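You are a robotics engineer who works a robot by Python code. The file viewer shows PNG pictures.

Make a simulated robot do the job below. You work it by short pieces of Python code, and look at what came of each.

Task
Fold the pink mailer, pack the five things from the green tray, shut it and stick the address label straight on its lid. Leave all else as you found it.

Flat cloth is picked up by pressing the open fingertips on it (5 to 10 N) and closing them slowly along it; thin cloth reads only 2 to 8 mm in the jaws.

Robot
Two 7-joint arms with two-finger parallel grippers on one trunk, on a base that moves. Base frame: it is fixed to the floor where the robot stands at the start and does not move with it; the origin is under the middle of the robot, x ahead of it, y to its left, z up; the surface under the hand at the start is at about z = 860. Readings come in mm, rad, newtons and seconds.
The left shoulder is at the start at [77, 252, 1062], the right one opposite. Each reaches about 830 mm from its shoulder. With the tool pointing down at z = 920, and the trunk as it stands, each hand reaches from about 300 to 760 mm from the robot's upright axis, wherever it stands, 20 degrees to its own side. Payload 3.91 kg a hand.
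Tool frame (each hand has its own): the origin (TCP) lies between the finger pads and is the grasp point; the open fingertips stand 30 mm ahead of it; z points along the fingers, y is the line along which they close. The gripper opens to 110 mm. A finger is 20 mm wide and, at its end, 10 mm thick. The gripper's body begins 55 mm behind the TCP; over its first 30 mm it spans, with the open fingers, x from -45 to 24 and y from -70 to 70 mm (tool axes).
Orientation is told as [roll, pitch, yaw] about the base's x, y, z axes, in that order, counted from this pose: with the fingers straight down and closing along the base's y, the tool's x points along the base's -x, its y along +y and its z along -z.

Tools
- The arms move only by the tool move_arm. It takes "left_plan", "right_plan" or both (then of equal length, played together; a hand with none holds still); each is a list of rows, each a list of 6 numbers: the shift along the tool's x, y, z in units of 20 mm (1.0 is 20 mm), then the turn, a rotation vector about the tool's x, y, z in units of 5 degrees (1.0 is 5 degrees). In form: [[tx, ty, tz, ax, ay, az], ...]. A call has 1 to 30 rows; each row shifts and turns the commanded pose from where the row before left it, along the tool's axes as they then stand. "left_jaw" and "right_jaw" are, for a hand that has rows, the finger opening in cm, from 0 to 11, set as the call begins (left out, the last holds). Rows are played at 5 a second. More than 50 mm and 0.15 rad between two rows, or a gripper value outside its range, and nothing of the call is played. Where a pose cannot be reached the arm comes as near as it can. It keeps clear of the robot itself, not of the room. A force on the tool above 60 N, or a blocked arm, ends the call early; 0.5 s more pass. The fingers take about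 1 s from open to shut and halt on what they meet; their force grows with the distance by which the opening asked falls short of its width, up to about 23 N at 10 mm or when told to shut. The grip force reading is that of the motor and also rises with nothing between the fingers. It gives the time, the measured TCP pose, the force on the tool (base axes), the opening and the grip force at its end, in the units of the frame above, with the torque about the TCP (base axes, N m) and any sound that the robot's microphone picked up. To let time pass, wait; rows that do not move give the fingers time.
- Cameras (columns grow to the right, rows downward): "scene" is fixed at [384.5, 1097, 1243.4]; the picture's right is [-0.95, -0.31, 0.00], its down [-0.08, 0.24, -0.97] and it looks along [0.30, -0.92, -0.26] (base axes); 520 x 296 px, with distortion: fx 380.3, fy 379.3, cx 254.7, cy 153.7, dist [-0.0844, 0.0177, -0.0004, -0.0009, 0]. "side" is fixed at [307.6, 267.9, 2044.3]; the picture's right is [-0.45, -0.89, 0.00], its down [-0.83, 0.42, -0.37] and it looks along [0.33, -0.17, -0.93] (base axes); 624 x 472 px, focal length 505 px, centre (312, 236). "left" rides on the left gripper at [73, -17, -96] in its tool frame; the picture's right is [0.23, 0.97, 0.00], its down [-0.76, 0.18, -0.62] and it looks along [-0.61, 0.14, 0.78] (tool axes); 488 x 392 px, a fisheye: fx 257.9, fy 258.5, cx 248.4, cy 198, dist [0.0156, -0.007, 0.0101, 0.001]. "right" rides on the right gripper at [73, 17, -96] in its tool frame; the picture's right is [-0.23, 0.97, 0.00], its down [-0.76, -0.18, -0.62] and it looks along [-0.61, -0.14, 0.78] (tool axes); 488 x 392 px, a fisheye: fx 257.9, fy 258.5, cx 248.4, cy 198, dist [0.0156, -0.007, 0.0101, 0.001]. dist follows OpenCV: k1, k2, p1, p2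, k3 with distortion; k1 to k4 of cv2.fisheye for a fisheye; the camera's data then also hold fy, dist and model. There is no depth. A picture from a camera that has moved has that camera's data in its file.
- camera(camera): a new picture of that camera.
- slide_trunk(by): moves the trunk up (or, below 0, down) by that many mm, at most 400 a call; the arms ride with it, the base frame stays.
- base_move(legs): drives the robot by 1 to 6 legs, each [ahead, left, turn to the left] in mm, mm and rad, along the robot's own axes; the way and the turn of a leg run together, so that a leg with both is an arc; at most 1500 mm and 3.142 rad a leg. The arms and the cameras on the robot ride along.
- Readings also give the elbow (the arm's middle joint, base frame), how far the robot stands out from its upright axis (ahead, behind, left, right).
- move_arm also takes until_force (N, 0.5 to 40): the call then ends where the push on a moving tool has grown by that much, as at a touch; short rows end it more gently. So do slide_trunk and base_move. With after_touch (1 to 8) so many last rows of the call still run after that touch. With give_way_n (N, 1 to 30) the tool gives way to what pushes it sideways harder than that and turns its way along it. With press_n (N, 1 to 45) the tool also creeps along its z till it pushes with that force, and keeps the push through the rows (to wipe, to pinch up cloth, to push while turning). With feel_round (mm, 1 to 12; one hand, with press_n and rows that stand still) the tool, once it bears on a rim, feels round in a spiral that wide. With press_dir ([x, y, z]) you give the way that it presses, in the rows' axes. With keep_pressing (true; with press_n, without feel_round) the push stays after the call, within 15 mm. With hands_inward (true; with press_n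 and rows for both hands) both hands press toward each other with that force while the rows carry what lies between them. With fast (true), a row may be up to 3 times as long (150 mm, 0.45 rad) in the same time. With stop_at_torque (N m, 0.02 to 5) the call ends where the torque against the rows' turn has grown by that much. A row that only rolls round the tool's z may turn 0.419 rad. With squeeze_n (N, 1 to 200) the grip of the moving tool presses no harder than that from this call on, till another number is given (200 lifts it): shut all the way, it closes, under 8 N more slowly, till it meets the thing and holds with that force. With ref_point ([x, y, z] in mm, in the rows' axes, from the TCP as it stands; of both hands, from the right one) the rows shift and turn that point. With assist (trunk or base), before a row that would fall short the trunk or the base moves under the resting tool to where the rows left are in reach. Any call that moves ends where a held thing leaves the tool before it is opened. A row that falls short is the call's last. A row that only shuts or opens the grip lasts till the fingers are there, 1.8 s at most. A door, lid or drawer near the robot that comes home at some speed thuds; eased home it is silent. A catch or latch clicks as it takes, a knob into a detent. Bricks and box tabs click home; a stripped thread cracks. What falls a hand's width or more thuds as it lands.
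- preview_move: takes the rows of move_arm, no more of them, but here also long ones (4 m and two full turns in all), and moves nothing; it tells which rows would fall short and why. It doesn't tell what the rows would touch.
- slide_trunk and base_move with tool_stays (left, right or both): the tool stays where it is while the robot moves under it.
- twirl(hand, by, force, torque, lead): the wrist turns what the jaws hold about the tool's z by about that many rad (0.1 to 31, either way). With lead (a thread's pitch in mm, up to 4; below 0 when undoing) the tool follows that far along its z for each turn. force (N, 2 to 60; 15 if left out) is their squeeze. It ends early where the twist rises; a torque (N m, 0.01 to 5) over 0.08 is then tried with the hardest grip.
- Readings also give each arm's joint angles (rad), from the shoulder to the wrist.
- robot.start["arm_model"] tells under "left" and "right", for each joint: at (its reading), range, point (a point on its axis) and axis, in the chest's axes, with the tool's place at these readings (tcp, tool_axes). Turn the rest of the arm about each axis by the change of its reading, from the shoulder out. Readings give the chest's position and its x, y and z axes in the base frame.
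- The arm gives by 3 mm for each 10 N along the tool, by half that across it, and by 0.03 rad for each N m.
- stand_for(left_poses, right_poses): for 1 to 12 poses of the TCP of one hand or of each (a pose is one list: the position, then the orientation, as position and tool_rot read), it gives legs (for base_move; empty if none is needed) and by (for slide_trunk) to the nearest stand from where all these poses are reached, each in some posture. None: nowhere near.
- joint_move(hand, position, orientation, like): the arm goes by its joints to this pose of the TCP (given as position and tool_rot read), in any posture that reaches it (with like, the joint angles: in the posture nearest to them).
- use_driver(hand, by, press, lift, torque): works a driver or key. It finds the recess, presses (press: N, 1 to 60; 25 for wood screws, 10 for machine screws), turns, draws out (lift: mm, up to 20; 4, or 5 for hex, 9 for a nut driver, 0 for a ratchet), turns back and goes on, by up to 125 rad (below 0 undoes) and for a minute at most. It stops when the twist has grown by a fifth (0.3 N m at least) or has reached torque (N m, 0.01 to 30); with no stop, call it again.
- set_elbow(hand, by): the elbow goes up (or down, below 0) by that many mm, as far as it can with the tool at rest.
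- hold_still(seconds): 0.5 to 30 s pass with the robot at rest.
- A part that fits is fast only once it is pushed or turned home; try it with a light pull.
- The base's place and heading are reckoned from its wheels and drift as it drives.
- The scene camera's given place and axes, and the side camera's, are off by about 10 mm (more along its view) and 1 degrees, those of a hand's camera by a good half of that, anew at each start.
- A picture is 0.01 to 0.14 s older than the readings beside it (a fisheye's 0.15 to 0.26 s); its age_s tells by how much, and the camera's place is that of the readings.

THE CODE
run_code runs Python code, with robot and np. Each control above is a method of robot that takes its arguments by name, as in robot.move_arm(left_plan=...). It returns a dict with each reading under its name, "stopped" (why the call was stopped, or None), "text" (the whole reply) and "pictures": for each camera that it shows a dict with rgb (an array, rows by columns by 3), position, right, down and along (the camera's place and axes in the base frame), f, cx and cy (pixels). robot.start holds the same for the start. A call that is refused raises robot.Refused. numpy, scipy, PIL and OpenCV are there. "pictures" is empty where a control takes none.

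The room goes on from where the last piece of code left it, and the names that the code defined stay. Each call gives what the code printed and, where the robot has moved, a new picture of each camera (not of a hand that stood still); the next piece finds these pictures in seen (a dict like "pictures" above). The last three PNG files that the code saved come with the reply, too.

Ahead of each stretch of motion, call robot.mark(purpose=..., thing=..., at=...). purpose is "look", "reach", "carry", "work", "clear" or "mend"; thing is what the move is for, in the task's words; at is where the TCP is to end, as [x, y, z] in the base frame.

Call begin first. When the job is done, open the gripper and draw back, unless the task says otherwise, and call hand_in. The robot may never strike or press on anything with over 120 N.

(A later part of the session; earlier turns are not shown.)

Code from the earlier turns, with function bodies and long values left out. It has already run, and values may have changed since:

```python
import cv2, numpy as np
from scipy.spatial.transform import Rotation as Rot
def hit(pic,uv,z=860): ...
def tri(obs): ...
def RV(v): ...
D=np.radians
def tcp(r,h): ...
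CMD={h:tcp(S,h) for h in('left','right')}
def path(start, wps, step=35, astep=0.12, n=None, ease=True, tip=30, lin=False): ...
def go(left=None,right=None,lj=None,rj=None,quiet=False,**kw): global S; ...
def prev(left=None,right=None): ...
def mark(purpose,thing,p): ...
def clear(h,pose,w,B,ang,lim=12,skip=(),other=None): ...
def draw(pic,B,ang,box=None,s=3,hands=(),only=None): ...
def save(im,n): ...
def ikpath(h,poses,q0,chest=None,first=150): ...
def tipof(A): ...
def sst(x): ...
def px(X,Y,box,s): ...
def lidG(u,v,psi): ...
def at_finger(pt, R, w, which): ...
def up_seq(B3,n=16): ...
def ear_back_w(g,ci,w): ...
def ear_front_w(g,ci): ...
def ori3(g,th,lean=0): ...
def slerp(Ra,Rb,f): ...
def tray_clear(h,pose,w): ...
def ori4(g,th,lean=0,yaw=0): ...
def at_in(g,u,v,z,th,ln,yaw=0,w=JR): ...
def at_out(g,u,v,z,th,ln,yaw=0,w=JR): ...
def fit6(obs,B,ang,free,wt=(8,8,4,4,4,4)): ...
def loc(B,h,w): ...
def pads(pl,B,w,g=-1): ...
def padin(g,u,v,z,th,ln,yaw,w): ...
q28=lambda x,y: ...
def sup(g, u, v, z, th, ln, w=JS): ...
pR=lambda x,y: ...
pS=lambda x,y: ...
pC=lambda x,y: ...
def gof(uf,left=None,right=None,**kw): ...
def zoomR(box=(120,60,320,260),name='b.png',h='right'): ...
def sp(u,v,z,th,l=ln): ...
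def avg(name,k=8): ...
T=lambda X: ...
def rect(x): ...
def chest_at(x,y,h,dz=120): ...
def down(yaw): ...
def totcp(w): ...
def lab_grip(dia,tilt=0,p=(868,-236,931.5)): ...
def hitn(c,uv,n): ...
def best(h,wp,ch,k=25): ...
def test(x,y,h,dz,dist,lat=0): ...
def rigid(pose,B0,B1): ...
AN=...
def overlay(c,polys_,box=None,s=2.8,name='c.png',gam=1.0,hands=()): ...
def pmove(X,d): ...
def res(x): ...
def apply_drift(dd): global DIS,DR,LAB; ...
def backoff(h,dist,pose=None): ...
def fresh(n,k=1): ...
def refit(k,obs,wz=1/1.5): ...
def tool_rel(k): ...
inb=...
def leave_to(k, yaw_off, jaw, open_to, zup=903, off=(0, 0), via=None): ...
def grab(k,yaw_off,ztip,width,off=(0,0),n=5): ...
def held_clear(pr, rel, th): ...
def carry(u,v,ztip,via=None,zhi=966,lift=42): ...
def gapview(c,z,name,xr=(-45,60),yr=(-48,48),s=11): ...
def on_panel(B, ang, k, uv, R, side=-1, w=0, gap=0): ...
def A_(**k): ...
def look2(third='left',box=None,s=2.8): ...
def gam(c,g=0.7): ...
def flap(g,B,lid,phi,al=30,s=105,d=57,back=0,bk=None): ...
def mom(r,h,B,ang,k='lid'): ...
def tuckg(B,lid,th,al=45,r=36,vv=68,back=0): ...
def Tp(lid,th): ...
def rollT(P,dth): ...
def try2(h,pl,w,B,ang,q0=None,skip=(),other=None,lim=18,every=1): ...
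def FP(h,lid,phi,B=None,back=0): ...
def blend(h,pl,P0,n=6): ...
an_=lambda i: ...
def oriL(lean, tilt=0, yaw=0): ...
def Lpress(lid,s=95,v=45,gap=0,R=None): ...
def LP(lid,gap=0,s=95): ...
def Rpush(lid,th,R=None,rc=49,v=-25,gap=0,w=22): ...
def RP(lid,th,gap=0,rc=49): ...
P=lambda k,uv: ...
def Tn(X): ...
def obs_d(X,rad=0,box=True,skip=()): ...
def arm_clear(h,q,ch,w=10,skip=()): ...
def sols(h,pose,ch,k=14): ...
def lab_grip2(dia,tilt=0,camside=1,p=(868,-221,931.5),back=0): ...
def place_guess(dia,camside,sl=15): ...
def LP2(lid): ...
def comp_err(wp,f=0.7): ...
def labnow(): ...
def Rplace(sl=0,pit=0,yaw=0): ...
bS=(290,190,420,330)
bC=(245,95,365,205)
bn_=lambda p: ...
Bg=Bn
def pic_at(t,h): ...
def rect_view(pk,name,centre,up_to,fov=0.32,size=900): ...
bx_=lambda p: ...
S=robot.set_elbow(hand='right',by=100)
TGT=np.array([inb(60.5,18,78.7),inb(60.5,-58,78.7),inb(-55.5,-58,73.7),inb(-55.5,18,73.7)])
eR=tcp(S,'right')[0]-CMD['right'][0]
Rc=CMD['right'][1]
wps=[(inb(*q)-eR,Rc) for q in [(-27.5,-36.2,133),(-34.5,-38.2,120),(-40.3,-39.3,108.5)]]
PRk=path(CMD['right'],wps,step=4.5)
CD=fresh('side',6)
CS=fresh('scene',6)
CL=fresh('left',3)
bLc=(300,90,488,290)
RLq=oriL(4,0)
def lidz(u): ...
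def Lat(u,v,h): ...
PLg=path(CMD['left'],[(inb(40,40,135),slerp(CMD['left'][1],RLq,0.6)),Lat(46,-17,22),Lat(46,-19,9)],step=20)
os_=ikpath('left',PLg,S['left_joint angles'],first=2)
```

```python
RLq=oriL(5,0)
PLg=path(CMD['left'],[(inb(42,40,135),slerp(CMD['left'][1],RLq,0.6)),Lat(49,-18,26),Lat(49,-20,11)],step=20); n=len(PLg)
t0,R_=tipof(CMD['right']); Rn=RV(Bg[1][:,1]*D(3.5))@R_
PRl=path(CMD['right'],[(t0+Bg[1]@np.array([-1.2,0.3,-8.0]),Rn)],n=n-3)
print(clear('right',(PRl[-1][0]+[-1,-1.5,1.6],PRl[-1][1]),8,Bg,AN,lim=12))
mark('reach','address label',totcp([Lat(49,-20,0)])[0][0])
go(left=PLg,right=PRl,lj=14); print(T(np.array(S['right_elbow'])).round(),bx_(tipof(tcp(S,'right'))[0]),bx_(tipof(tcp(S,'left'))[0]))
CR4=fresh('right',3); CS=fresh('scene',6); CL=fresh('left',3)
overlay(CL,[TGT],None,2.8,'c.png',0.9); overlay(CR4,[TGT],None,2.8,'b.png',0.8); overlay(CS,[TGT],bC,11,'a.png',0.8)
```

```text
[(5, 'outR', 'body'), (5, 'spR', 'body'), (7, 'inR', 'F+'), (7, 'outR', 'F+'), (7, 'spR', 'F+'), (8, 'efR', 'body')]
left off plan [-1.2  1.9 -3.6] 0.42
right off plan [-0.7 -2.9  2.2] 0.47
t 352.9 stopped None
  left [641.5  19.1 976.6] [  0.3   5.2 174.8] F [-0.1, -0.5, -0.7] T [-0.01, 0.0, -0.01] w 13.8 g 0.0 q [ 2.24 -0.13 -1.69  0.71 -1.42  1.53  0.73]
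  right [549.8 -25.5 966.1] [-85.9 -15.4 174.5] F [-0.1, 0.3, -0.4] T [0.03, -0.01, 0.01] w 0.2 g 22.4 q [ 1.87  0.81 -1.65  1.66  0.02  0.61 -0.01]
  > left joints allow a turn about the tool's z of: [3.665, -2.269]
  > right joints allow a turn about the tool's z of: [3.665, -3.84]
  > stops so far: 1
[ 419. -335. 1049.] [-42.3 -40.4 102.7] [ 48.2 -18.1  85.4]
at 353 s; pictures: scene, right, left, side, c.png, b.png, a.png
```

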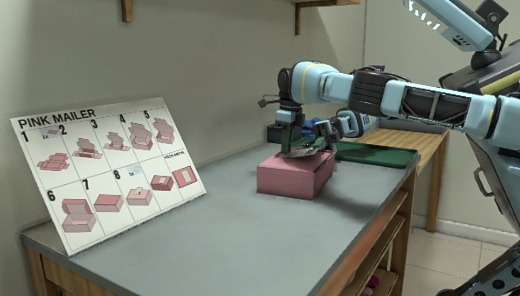

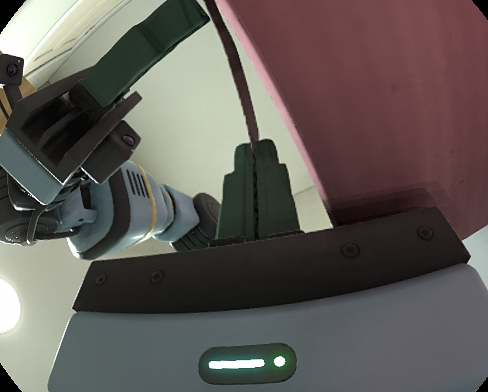

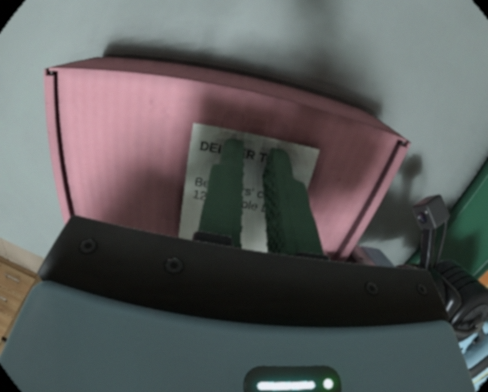

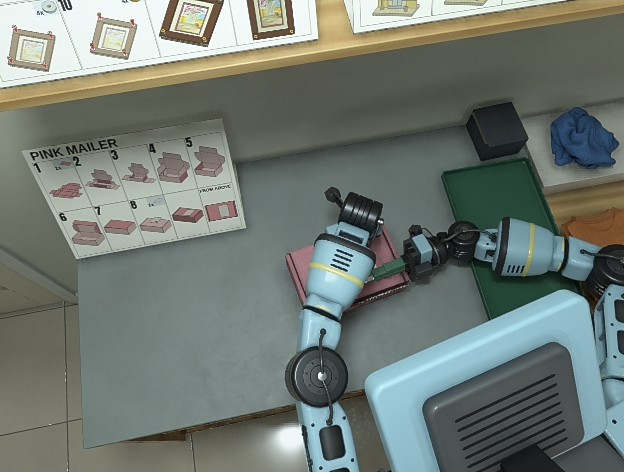

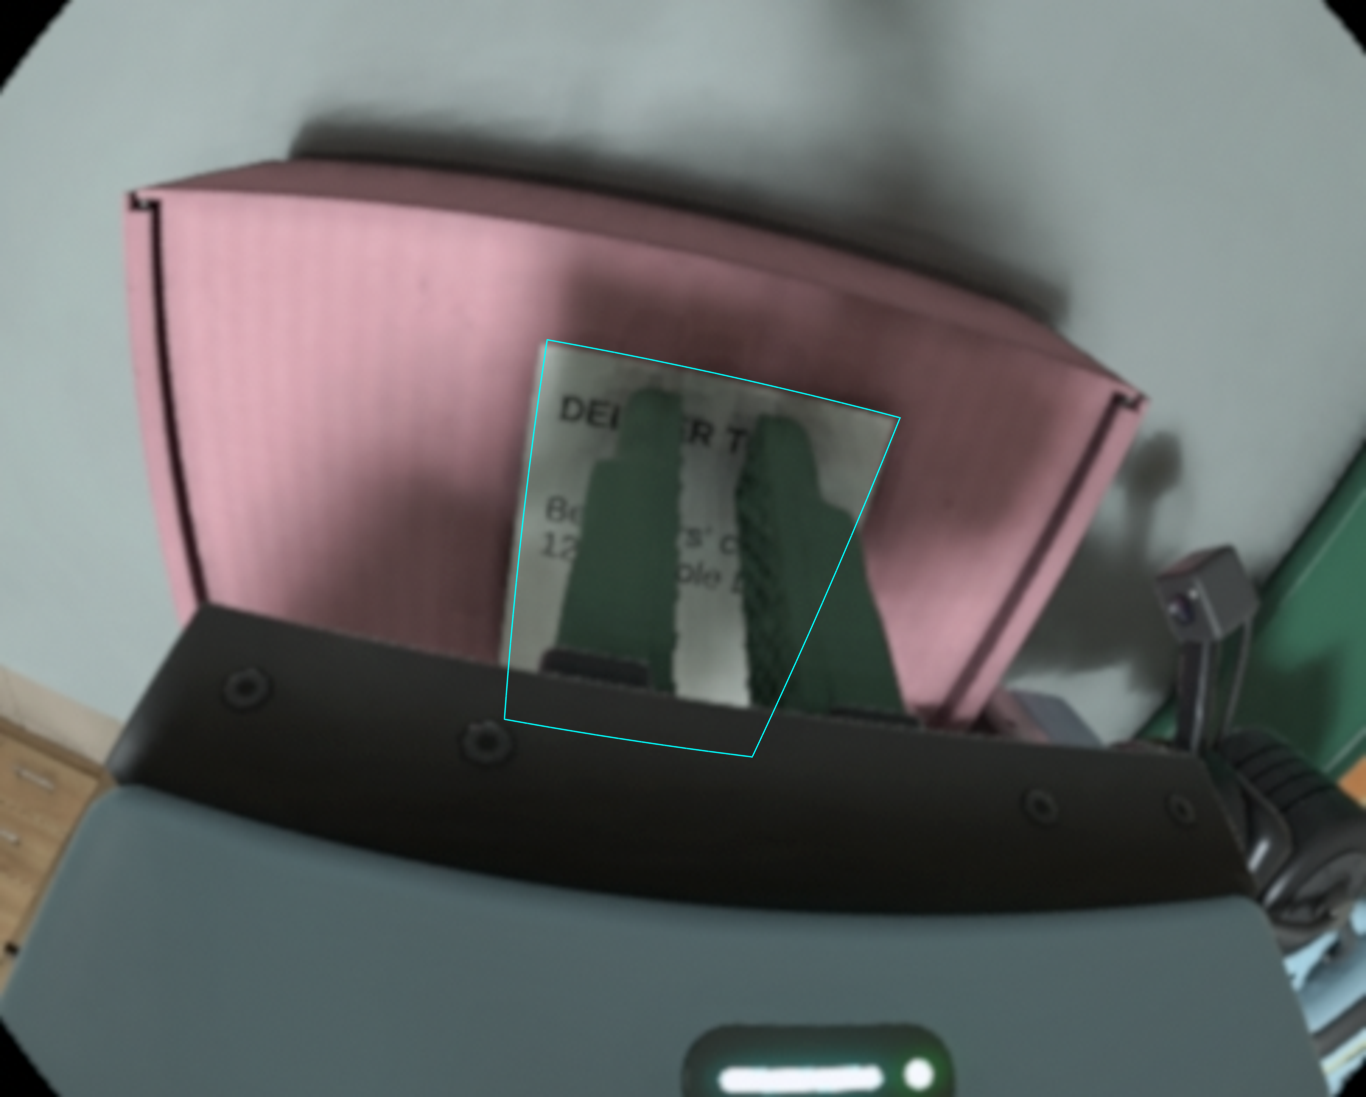

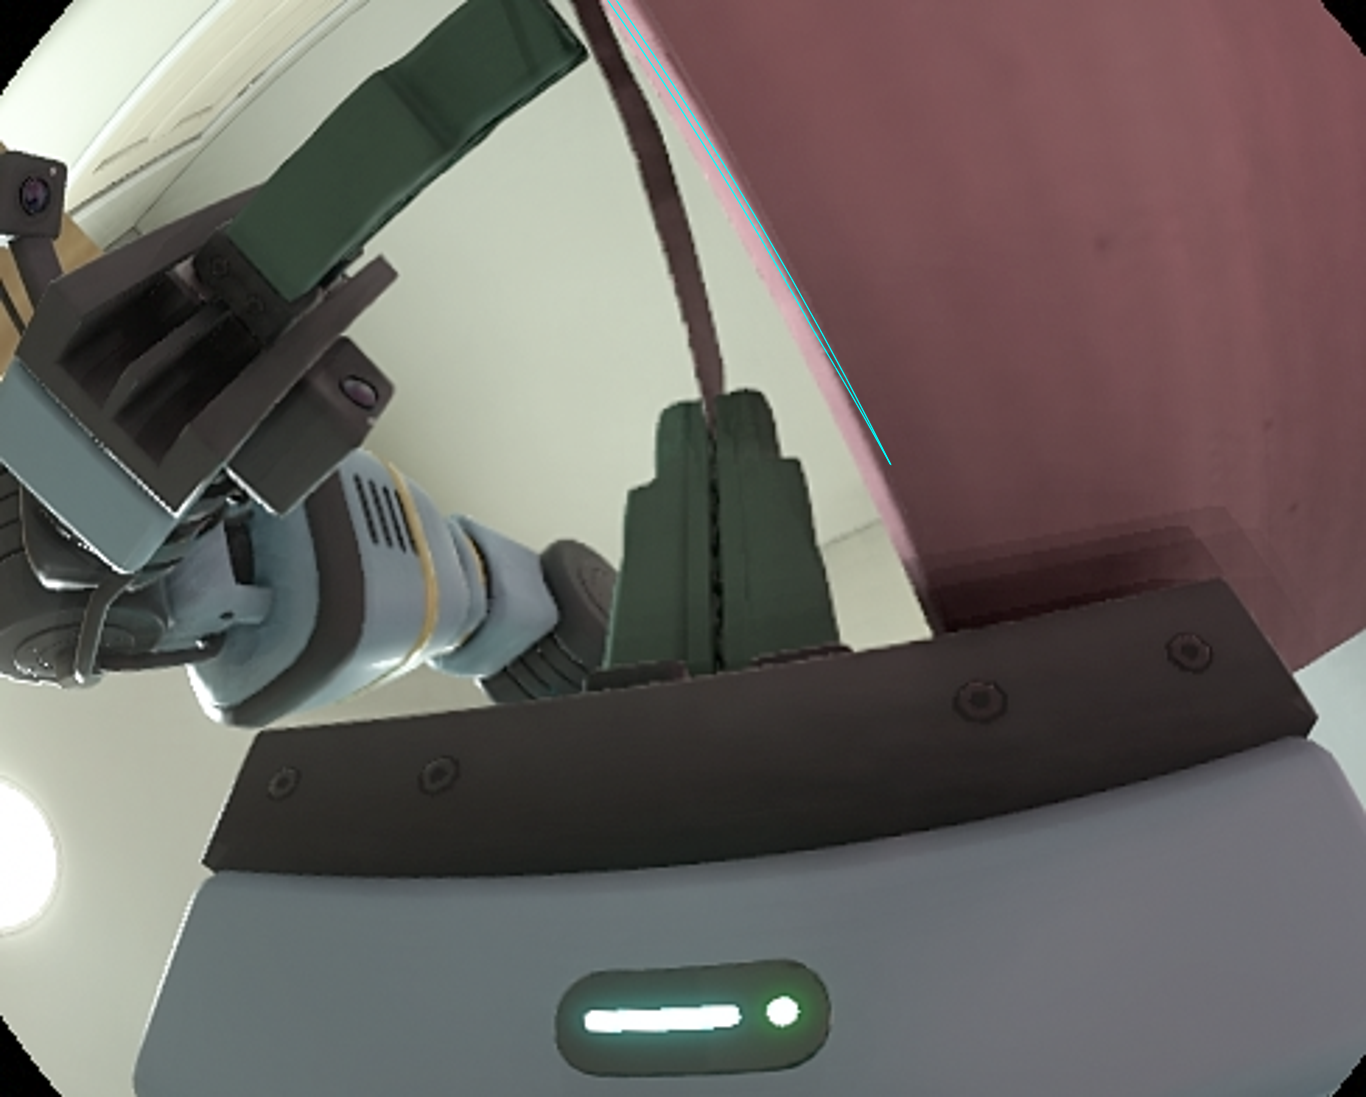

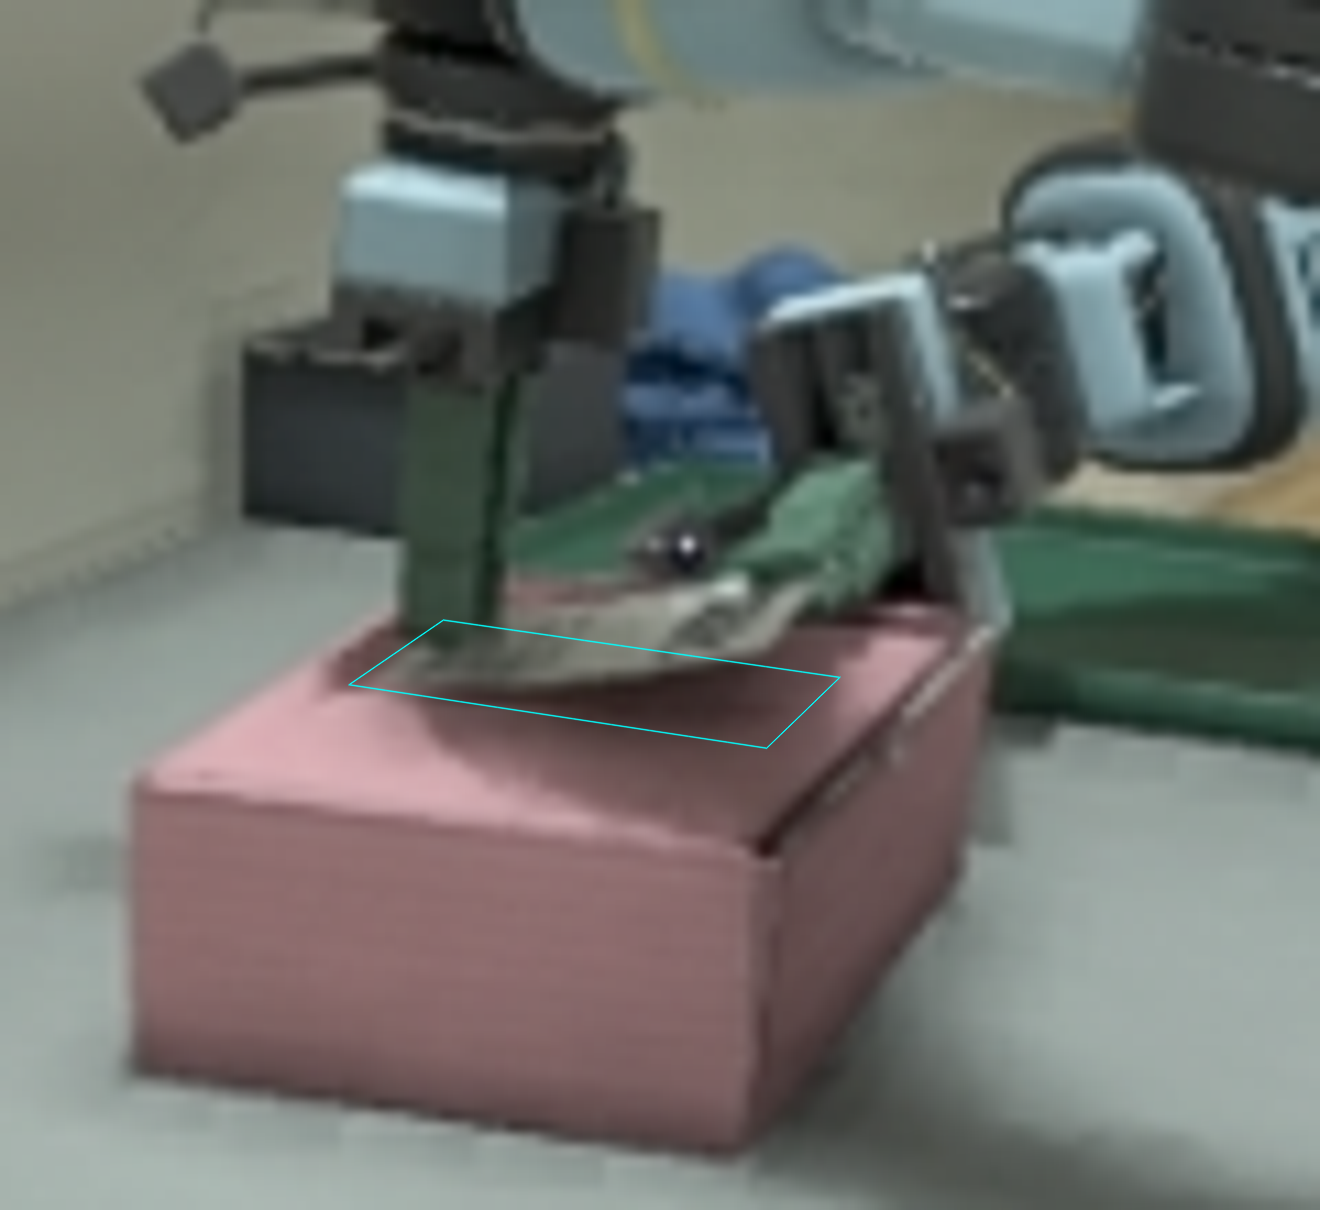

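```python
import inspect
print(CMD)
print({k:v for k,v in S.items() if k not in ('pictures','text')})
print(S['text'])
print([bx_(p) for p in TGT])
```

```text
{'left': (array([642.1916701 ,  16.93998013, 980.19493847]), array([[ 0.99239613, -0.08724453,  0.08682341],
       [-0.08691254, -0.99618693, -0.00760386],
       [ 0.08715574,  0.        , -0.9961947 ]])), 'right': (array([551.23005845, -22.85807581, 963.94583237]), array([[ 0.96072349, -0.265864  ,  0.07954062],
       [-0.09634364, -0.05074761,  0.99405361],
       [-0.26024657, -0.96267389, -0.07436873]]))}
{'stopped': None, 'time_s': 352.9, 'left_position': [641.5, 19.1, 976.6], 'left_tool_rot': [0.005, 0.09, 3.05], 'left_contact_force': [-0.1, -0.5, -0.7], 'left_ft_torque': [-0.01, 0.0, -0.01], 'left_width': 13.8, 'left_finger_force': 0.0, 'left_joint angles': [2.239, -0.129, -1.693, 0.707, -1.421, 1.527, 0.728], 'left_elbow': [389.7, 222.7, 1150.5], 'right_position': [549.8, -25.5, 966.1], 'right_tool_rot': [-1.499, -0.269, 3.046], 'right_contact_force': [-0.1, 0.3, -0.4], 'right_ft_torque': [0.03, -0.01, 0.01], 'right_width': 0.2, 'right_finger_force': 22.4, 'right_joint angles': [1.871, 0.808, -1.649, 1.66, 0.019, 0.614, -0.009], 'right_elbow': [323.8, -427.3, 1049.2], "left joints allow a turn about the tool's z of": [3.665, -2.269], "right joints allow a turn about the tool's z of": [3.665, -3.84], 'trunk travel left (down, up)': [-369.0, 145.0], 'robot x, y, heading': [0.8, 37.4, 0.01], 'stands out': [729.0, 301.0, 314.0, 542.0], 'chest position': [53.5, 40.6, 1115.0], 'chest axes': [[0.8714, 0.0122, -0.4904], [-0.014, 0.9999, 0.0], [0.4903, 0.0069, 0.8715]], 'stops so far': 1}
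time_s: 352.9
left_position: [641.5, 19.1, 976.6]
left_tool_rot: [0.005, 0.09, 3.05]
left_contact_force: [-0.1, -0.5, -0.7]
left_ft_torque: [-0.01, 0.0, -0.01]
left_width: 13.8
left_finger_force: 0.0
left_joint angles: [2.239, -0.129, -1.693, 0.707, -1.421, 1.527, 0.728]
left_elbow: [389.7, 222.7, 1150.5]
right_position: [549.8, -25.5, 966.1]
right_tool_rot: [-1.499, -0.269, 3.046]
right_contact_force: [-0.1, 0.3, -0.4]
right_ft_torque: [0.03, -0.01, 0.01]
right_width: 0.2
right_finger_force: 22.4
right_joint angles: [1.871, 0.808, -1.649, 1.66, 0.019, 0.614, -0.009]
right_elbow: [323.8, -427.3, 1049.2]
left joints allow a turn about the tool's z of: [3.665, -2.269]
right joints allow a turn about the tool's z of: [3.665, -3.84]
trunk travel left (down, up): [-369.0, 145.0]
robot x, y, heading: [0.8, 37.4, 0.01]
stands out: [729.0, 301.0, 314.0, 542.0]
chest position: [53.5, 40.6, 1115.0]
chest axes: [[0.8714, 0.0122, -0.4904], [-0.014, 0.9999, 0.0], [0.4903, 0.0069, 0.8715]]
stops so far: 1
[array([60.5, 18. , 78.7]), array([ 60.5, -58. ,  78.7]), array([-55.5, -58. ,  73.7]), array([-55.5,  18. ,  73.7])]
at 353 s; pictures: none, as the robot has not moved
```

```python
cs=fresh('side',4); overlay(cs,[TGT],bS,8,'a.png',0.8)
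cl=fresh('left'); overlay(cl,[TGT],None,2.4,'b.png',0.8)
cc=fresh('scene',4); overlay(cc,[TGT],bC,9,'c.png',0.8)
```

```text
at 353 s; pictures: a.png, b.png, c.png
```

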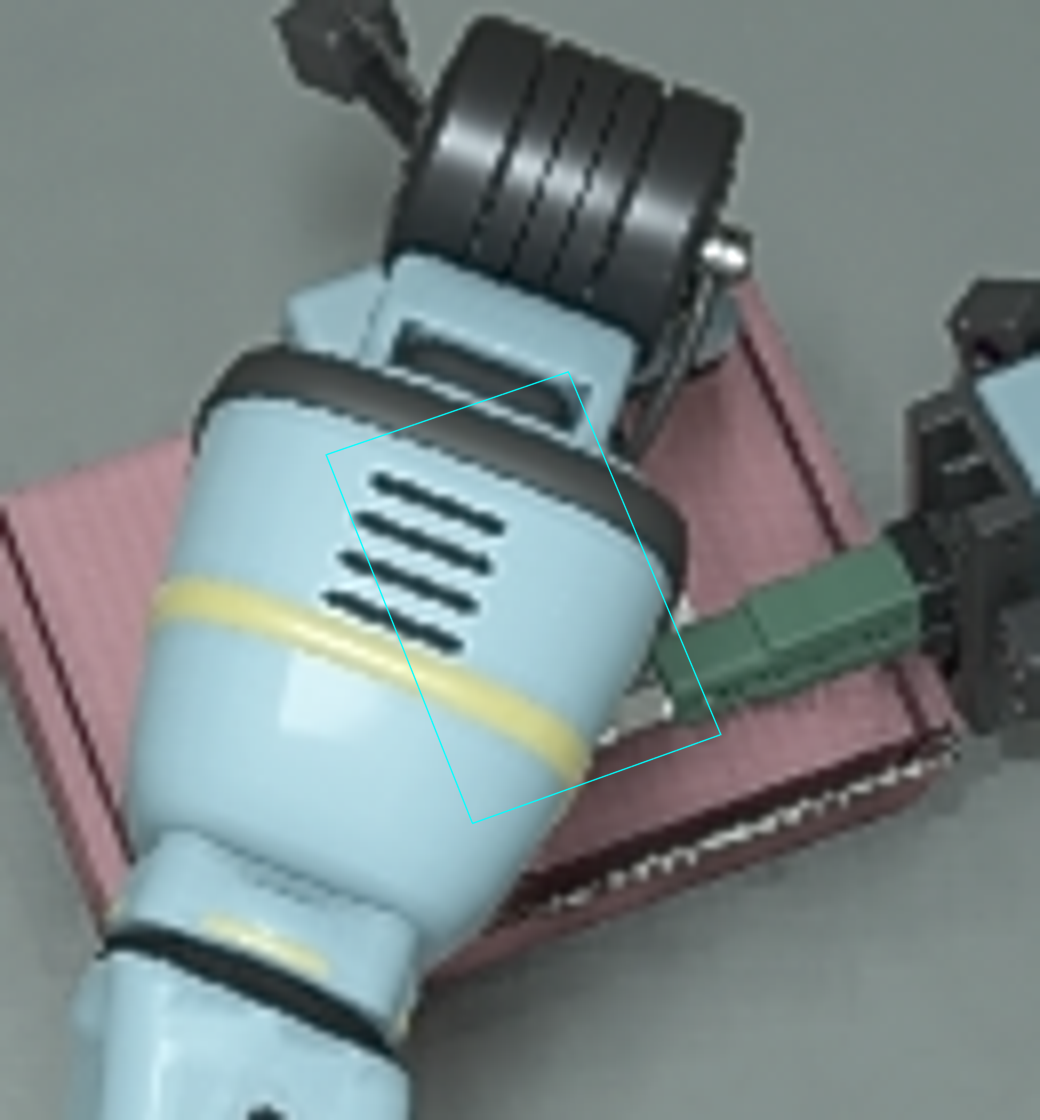

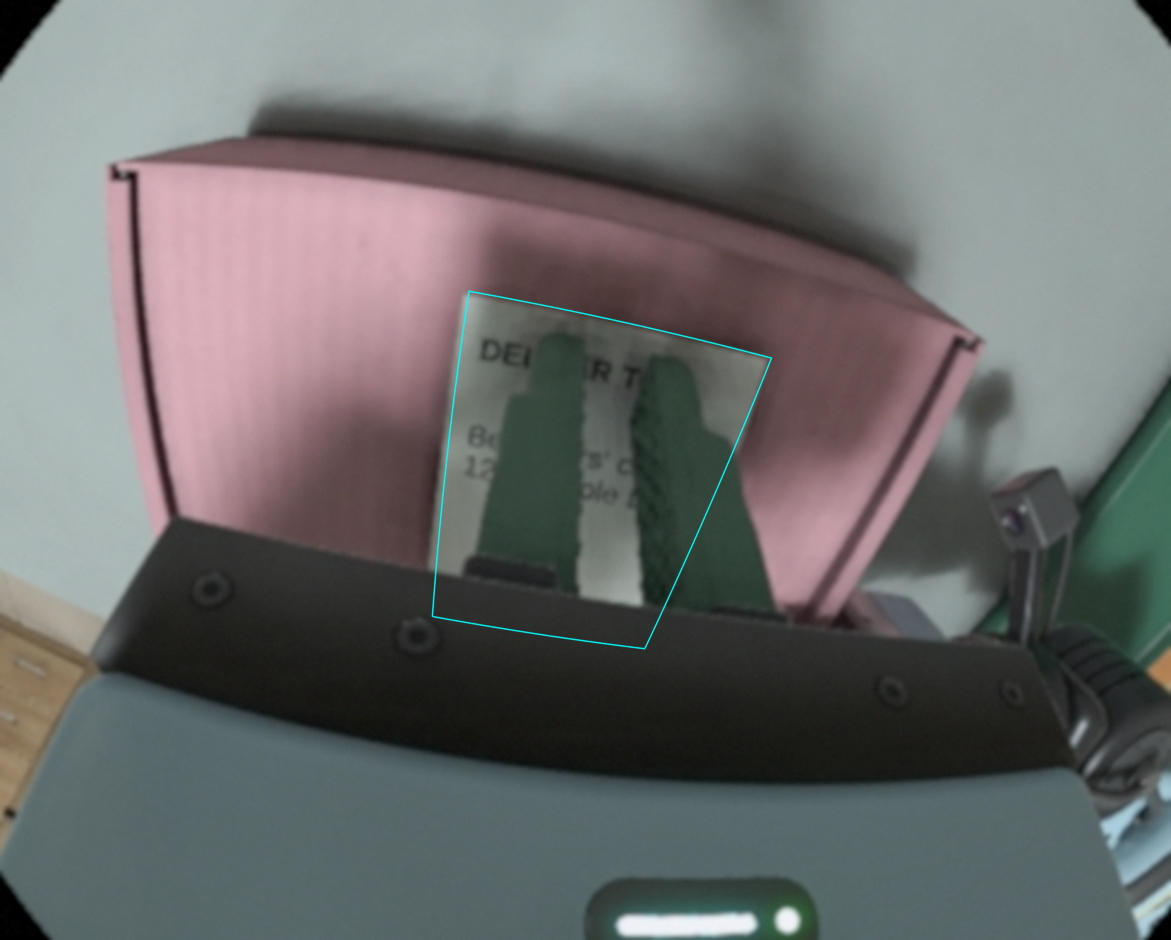

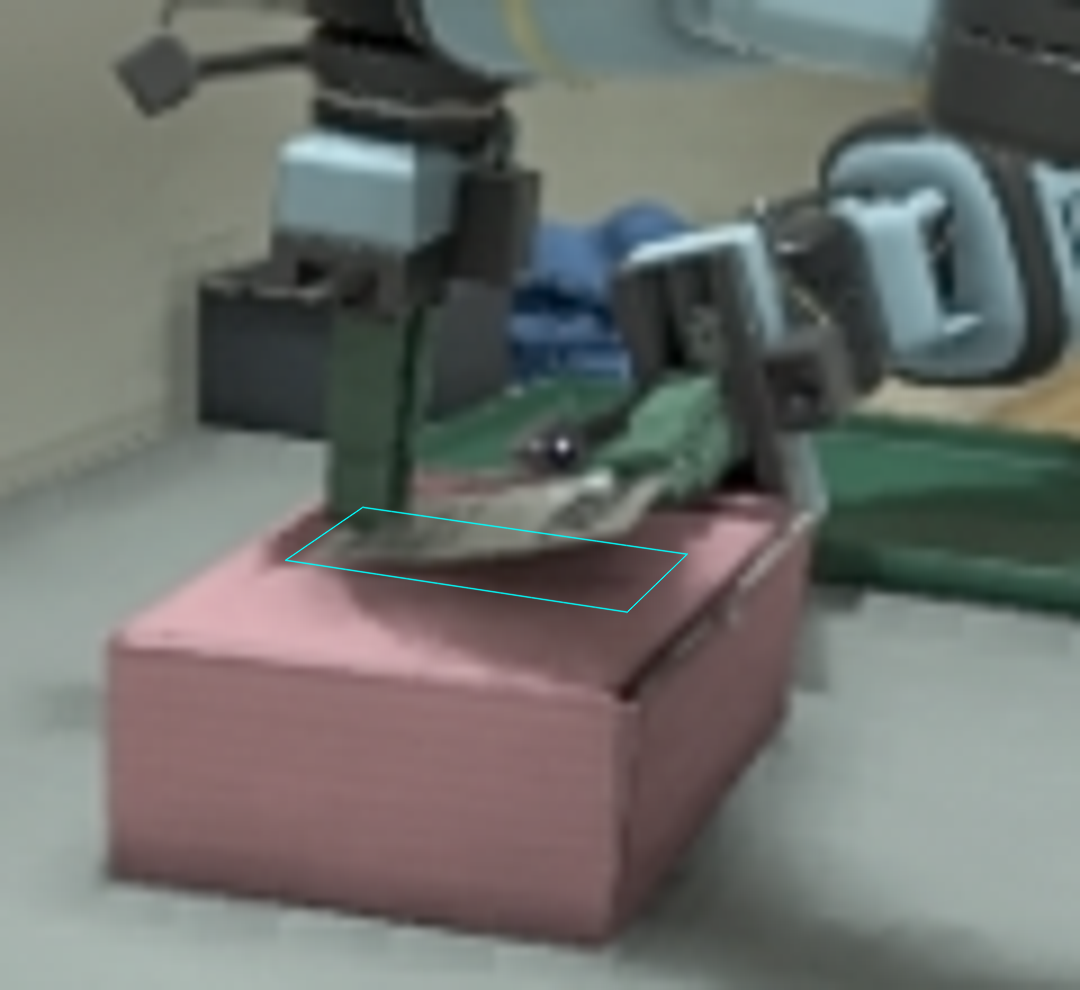

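```python
p0,R0=tipof(CMD['left'])
w=path(CMD['left'],[(p0+np.array([0,0,-14.]),R0)],n=5,ease=False)
mark('work','address label',w[-1][0])
r=gof(6,left=w)
print(bx_(tipof(tcp(S,'left'))[0]), S['left_contact_force'], S['right_contact_force'])
cl=fresh('left'); overlay(cl,[TGT],None,2.4,'b.png',0.8)
cc=fresh('scene',4); overlay(cc,[TGT],bC,9,'c.png',0.8)
```

```text
left off plan [-1.   1.   4.9] 174.74
t 354.4 stopped stopped in row 5 (left hand): the force on the tool changed by as much as was asked; the commanded pose now lies on the row's line, as far along as the tool got
  left [641.5  18.1 971.1] [  0.3   5.2 174.8] F [-0.6, -0.6, 1.4] T [-0.03, 0.01, 0.01] w 13.8 g 0.1 q [ 2.23 -0.13 -1.7   0.7  -1.43  1.52  0.72]
  > left joints allow a turn about the tool's z of: [3.665, -2.269]
  > stops so far: 1
  > stopped in row 5 (left hand): the force on the tool changed by as much as was asked; the commanded pose now lies on the row's line, as far along as the tool got
[ 45.7 -18.8  79.8] [-0.6, -0.6, 1.4] [0.0, 0.5, 0.6]
at 354 s; pictures: scene, left, side, b.png, c.png
```

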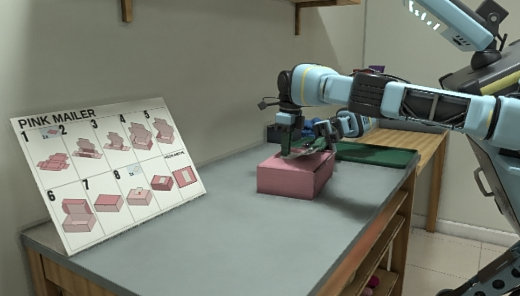

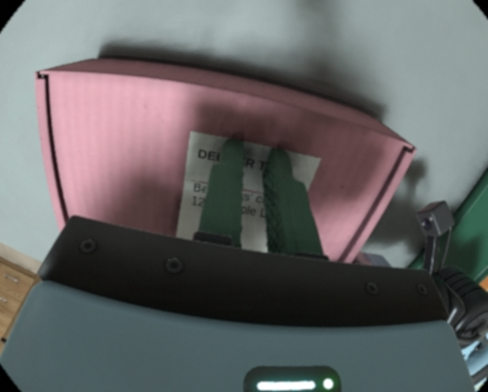

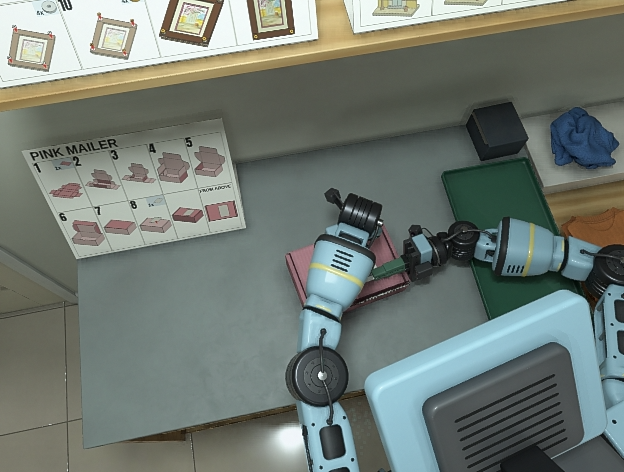

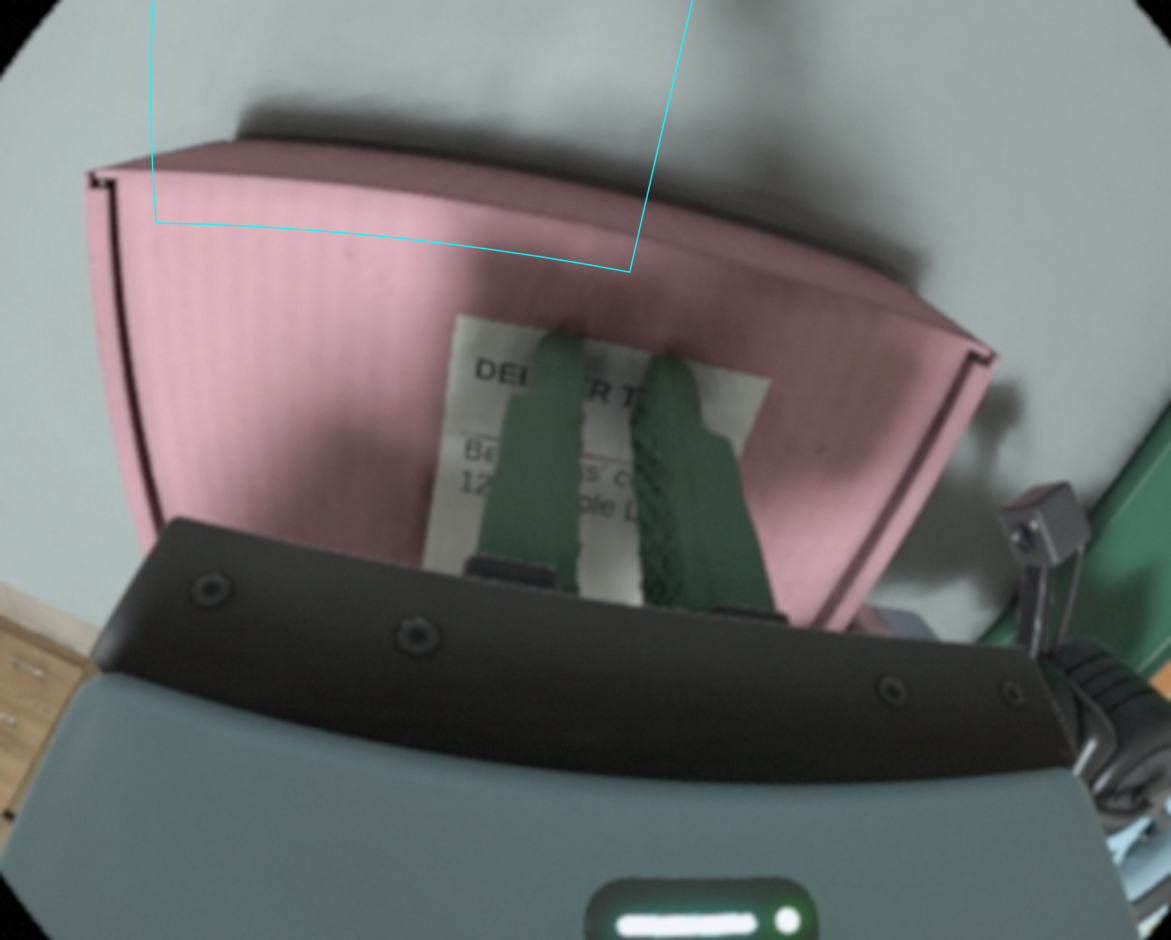

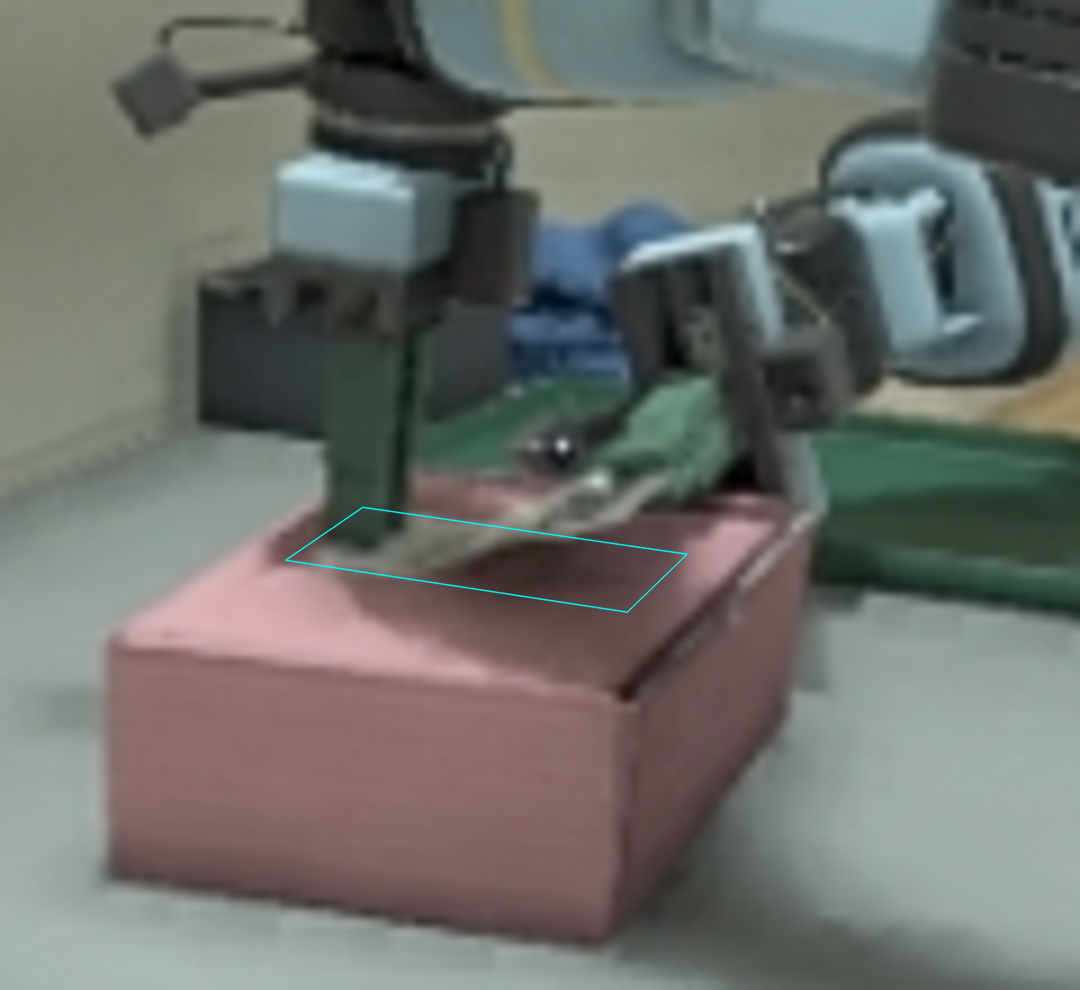

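```python
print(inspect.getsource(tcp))
R0=np.diag([-1.,1.,-1.])
m=tcp(S,'left'); print(m, np.degrees(Rot.from_matrix(RLq.T@m[1]).magnitude()))
CMD['left']=m
print(bx_(tipof(m)[0]), lidz(48))
print(bx_(tipof(tcp(S,'right'))[0]), CMD['right'])
cl=fresh('left'); overlay(cl,[TGT],None,2.4,'b.png',0.8)
cr=fresh('right'); overlay(cr,[TGT],None,2.4,'a.png',0.8)
import types
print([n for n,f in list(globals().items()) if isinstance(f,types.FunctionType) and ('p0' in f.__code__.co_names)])
```

```text
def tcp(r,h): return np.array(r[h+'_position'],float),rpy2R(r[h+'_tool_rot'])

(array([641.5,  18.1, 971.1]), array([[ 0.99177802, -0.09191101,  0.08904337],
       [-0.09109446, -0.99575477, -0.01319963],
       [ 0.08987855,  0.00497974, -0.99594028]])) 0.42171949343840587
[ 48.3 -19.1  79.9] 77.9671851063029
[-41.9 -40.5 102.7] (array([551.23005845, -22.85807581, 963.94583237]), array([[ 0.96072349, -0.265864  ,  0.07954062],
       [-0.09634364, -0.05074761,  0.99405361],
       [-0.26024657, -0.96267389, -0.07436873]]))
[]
at 354 s; pictures: b.png, a.png
```

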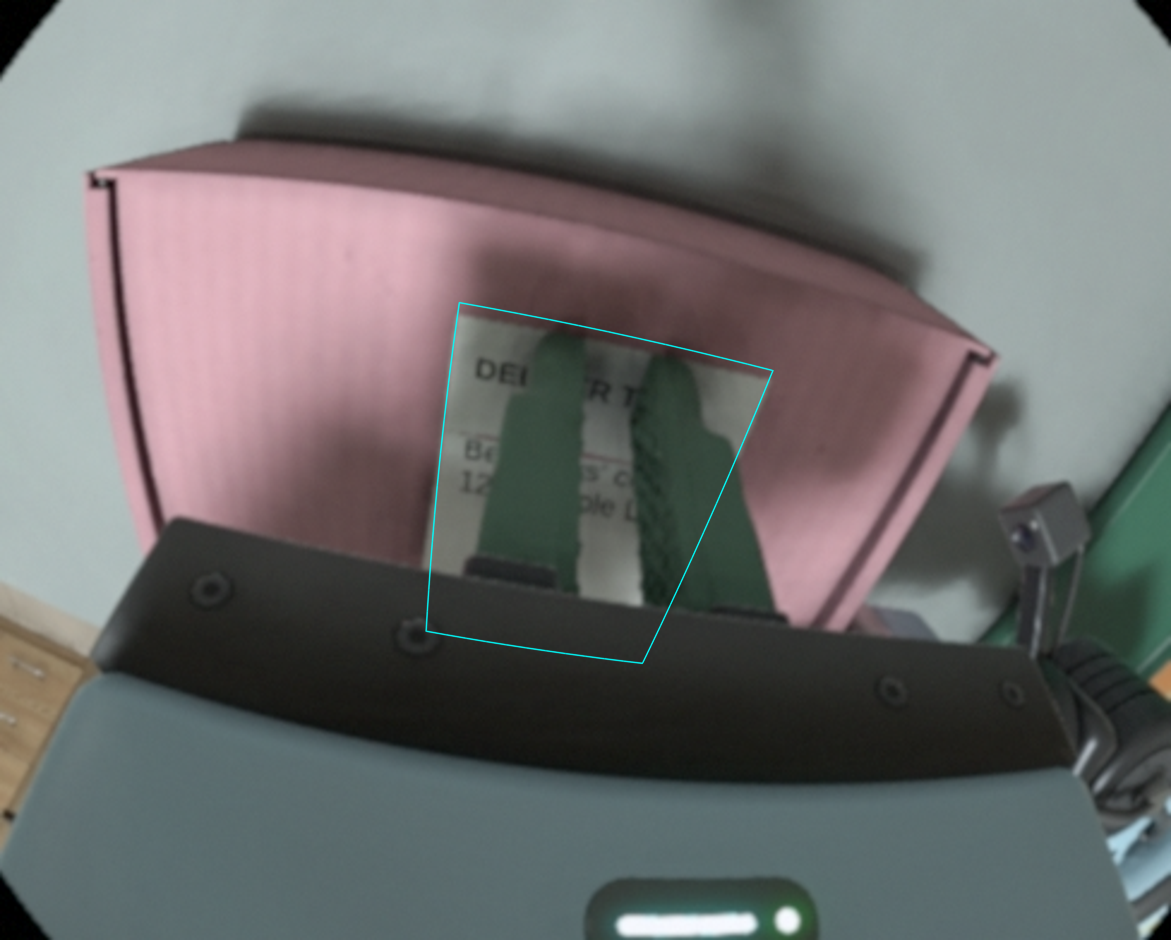

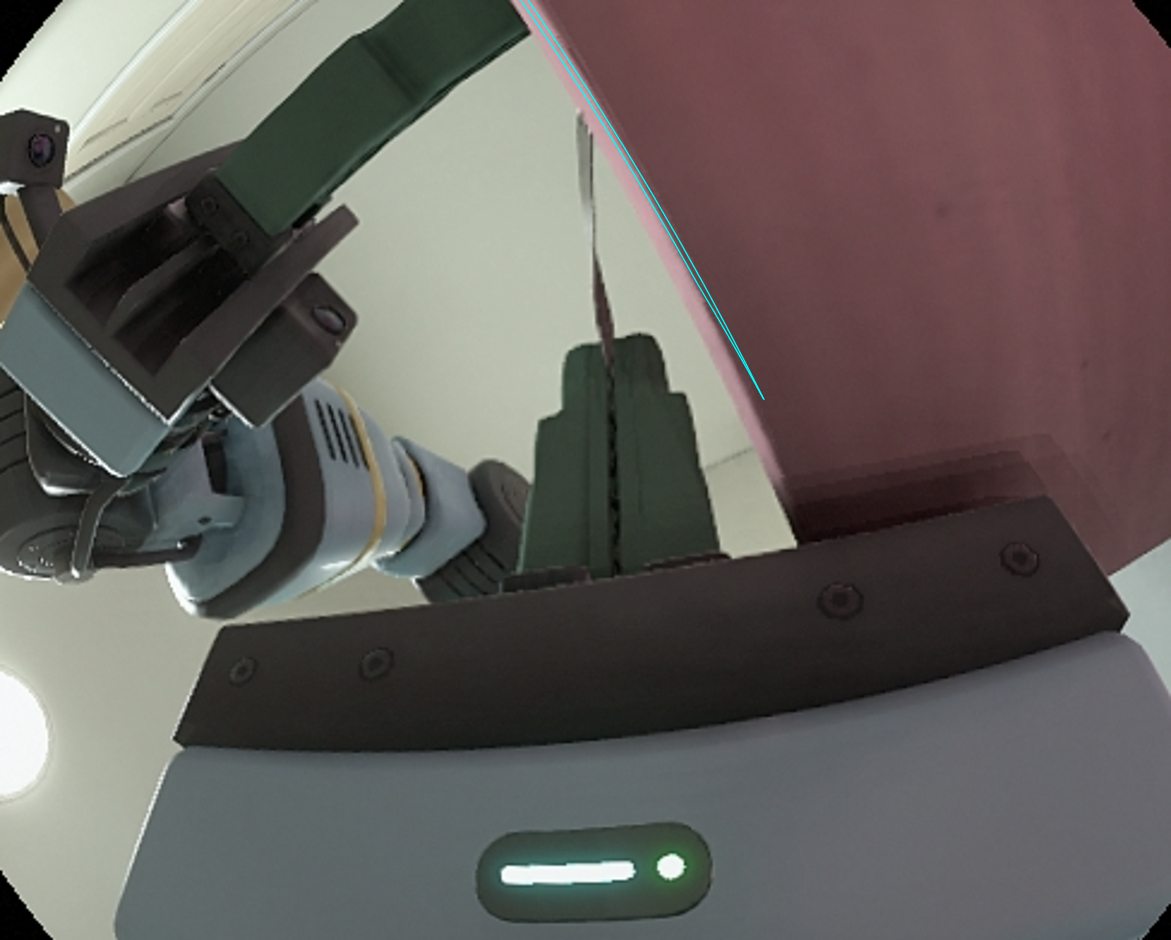

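```python
cl=fresh('left',4)
im=draw(gam(cl,0.7),None,None,(150,100,350,260),6); save(im,'a.png')
```

```text
at 354 s; pictures: a.png
```

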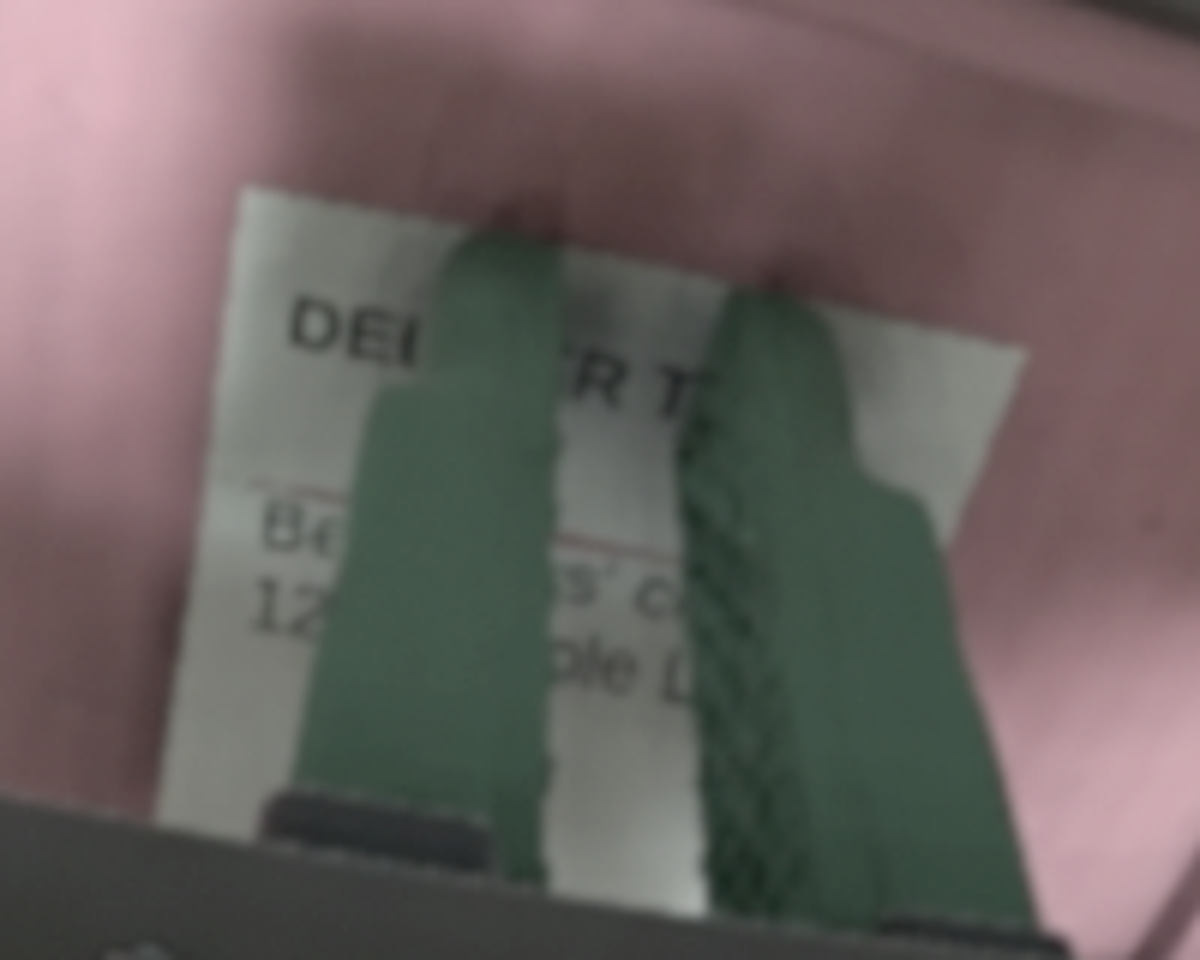

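```python
bb=(150,100,350,260)
zt=Bg[0][2]+78.6
a=bx_(hit(cl,px(243,185,bb,6),zt)); b=bx_(hit(cl,px(1030,350,bb,6),zt)); c=bx_(hit(cl,px(203,480,bb,6),zt-1)); d=bx_(hit(cl,px(950,545,bb,6),zt-1))
print(a,b,c,d,'far edge angle',np.degrees(np.arctan2(b[0]-a[0],a[1]-b[1])))
full=(0,0,488,392)
# lid's corners at the hinge (inner ends of the slits)
e=bx_(hit(cl,px(117,186,full,2.4),Bg[0][2]+79.3)); f=bx_(hit(cl,px(968,356,full,2.4),Bg[0][2]+79.3))
print(e,f,np.degrees(np.arctan2(f[0]-e[0],e[1]-f[1])))
e=bx_(hit(cl,px(86,172,full,2.4),Bg[0][2]+80.3)); f=bx_(hit(cl,px(1000,355,full,2.4),Bg[0][2]+80.3))
print(e,f,np.degrees(np.arctan2(f[0]-e[0],e[1]-f[1])))
```

```text
[57.6 18.1 78.6] [ 58.  -58.8  78.6] [25.3 18.3 77.6] [ 34.3 -59.   77.6] far edge angle 0.2980247739168588
[ 79.2 110.5  79.3] [  79.6 -110.4   79.3] 0.10374960052652328
[ 82.8 120.3  80.3] [  83.3 -119.9   80.3] 0.1192666460409675
at 354 s; pictures: none, as the robot has not moved
```

```python
mark('work','address label',CMD['left'][0])
r=go(left=[CMD['left']]*4,press_n=8,keep_pressing=True)
print(bx_(tipof(tcp(S,'left'))[0]), S['left_contact_force'], S['right_contact_force'])
pr,Rr_=tipof(CMD['right'])
wR=[CMD['right']]*2+path(CMD['right'],[(pr-34*Bg[1][:,1]+np.array([0,0,1.]),Rr_)],n=6)
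rp=prev(right=wR)
if 'every row' in rp['text'] and not r['stopped']:
    mark('clear','address label',wR[-1][0])
    r=go(right=wR,rj=7)
    print(bx_(tipof(tcp(S,'right'))[0]), S['left_contact_force'], S['right_contact_force'],S['right_elbow'])
cl=fresh('left'); overlay(cl,[TGT],None,2.4,'b.png',0.8)
cc=fresh('scene',4); overlay(cc,[TGT],bC,9,'c.png',0.8)
cr=fresh('right'); overlay(cr,[TGT],None,2.4,'a.png',0.8)
```

```text
left off plan [ 0.4  0.2 -0.1] 0.34
t 355.4 stopped None
  left [641.9  18.2 971. ] [  0.1   5.  174.9] F [-3.7, 1.3, 8.2] T [0.13, 0.13, -0.01] w 13.7 g 0.1 q [ 2.22 -0.14 -1.7   0.68 -1.43  1.52  0.71]
  > left joints allow a turn about the tool's z of: [3.665, -2.269]
  > stops so far: 1
[ 48.6 -18.8  79.8] [-3.7, 1.3, 8.2] [1.6, 0.0, -1.6]
every row is in reach
right off plan [ 0.  -3.3  1.8] 0.24
t 358.2 stopped None
  right [547.5 -59.9 966.7] [-85.8 -15.2 174.4] F [-0.2, 0.3, -0.3] T [-0.03, 0.02, -0.02] w 6.1 g 0.1 q [ 1.87  0.88 -1.65  1.66  0.01  0.68 -0.  ]
  > right joints allow a turn about the tool's z of: [3.665, -3.665]
  > stops so far: 1
[-41.5 -74.9 103.3] [-2.5, 0.7, 8.0] [-0.2, 0.3, -0.3] [307.2, -446.6, 1054.7]
at 358 s; pictures: scene, right, side, b.png, c.png, a.png
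```

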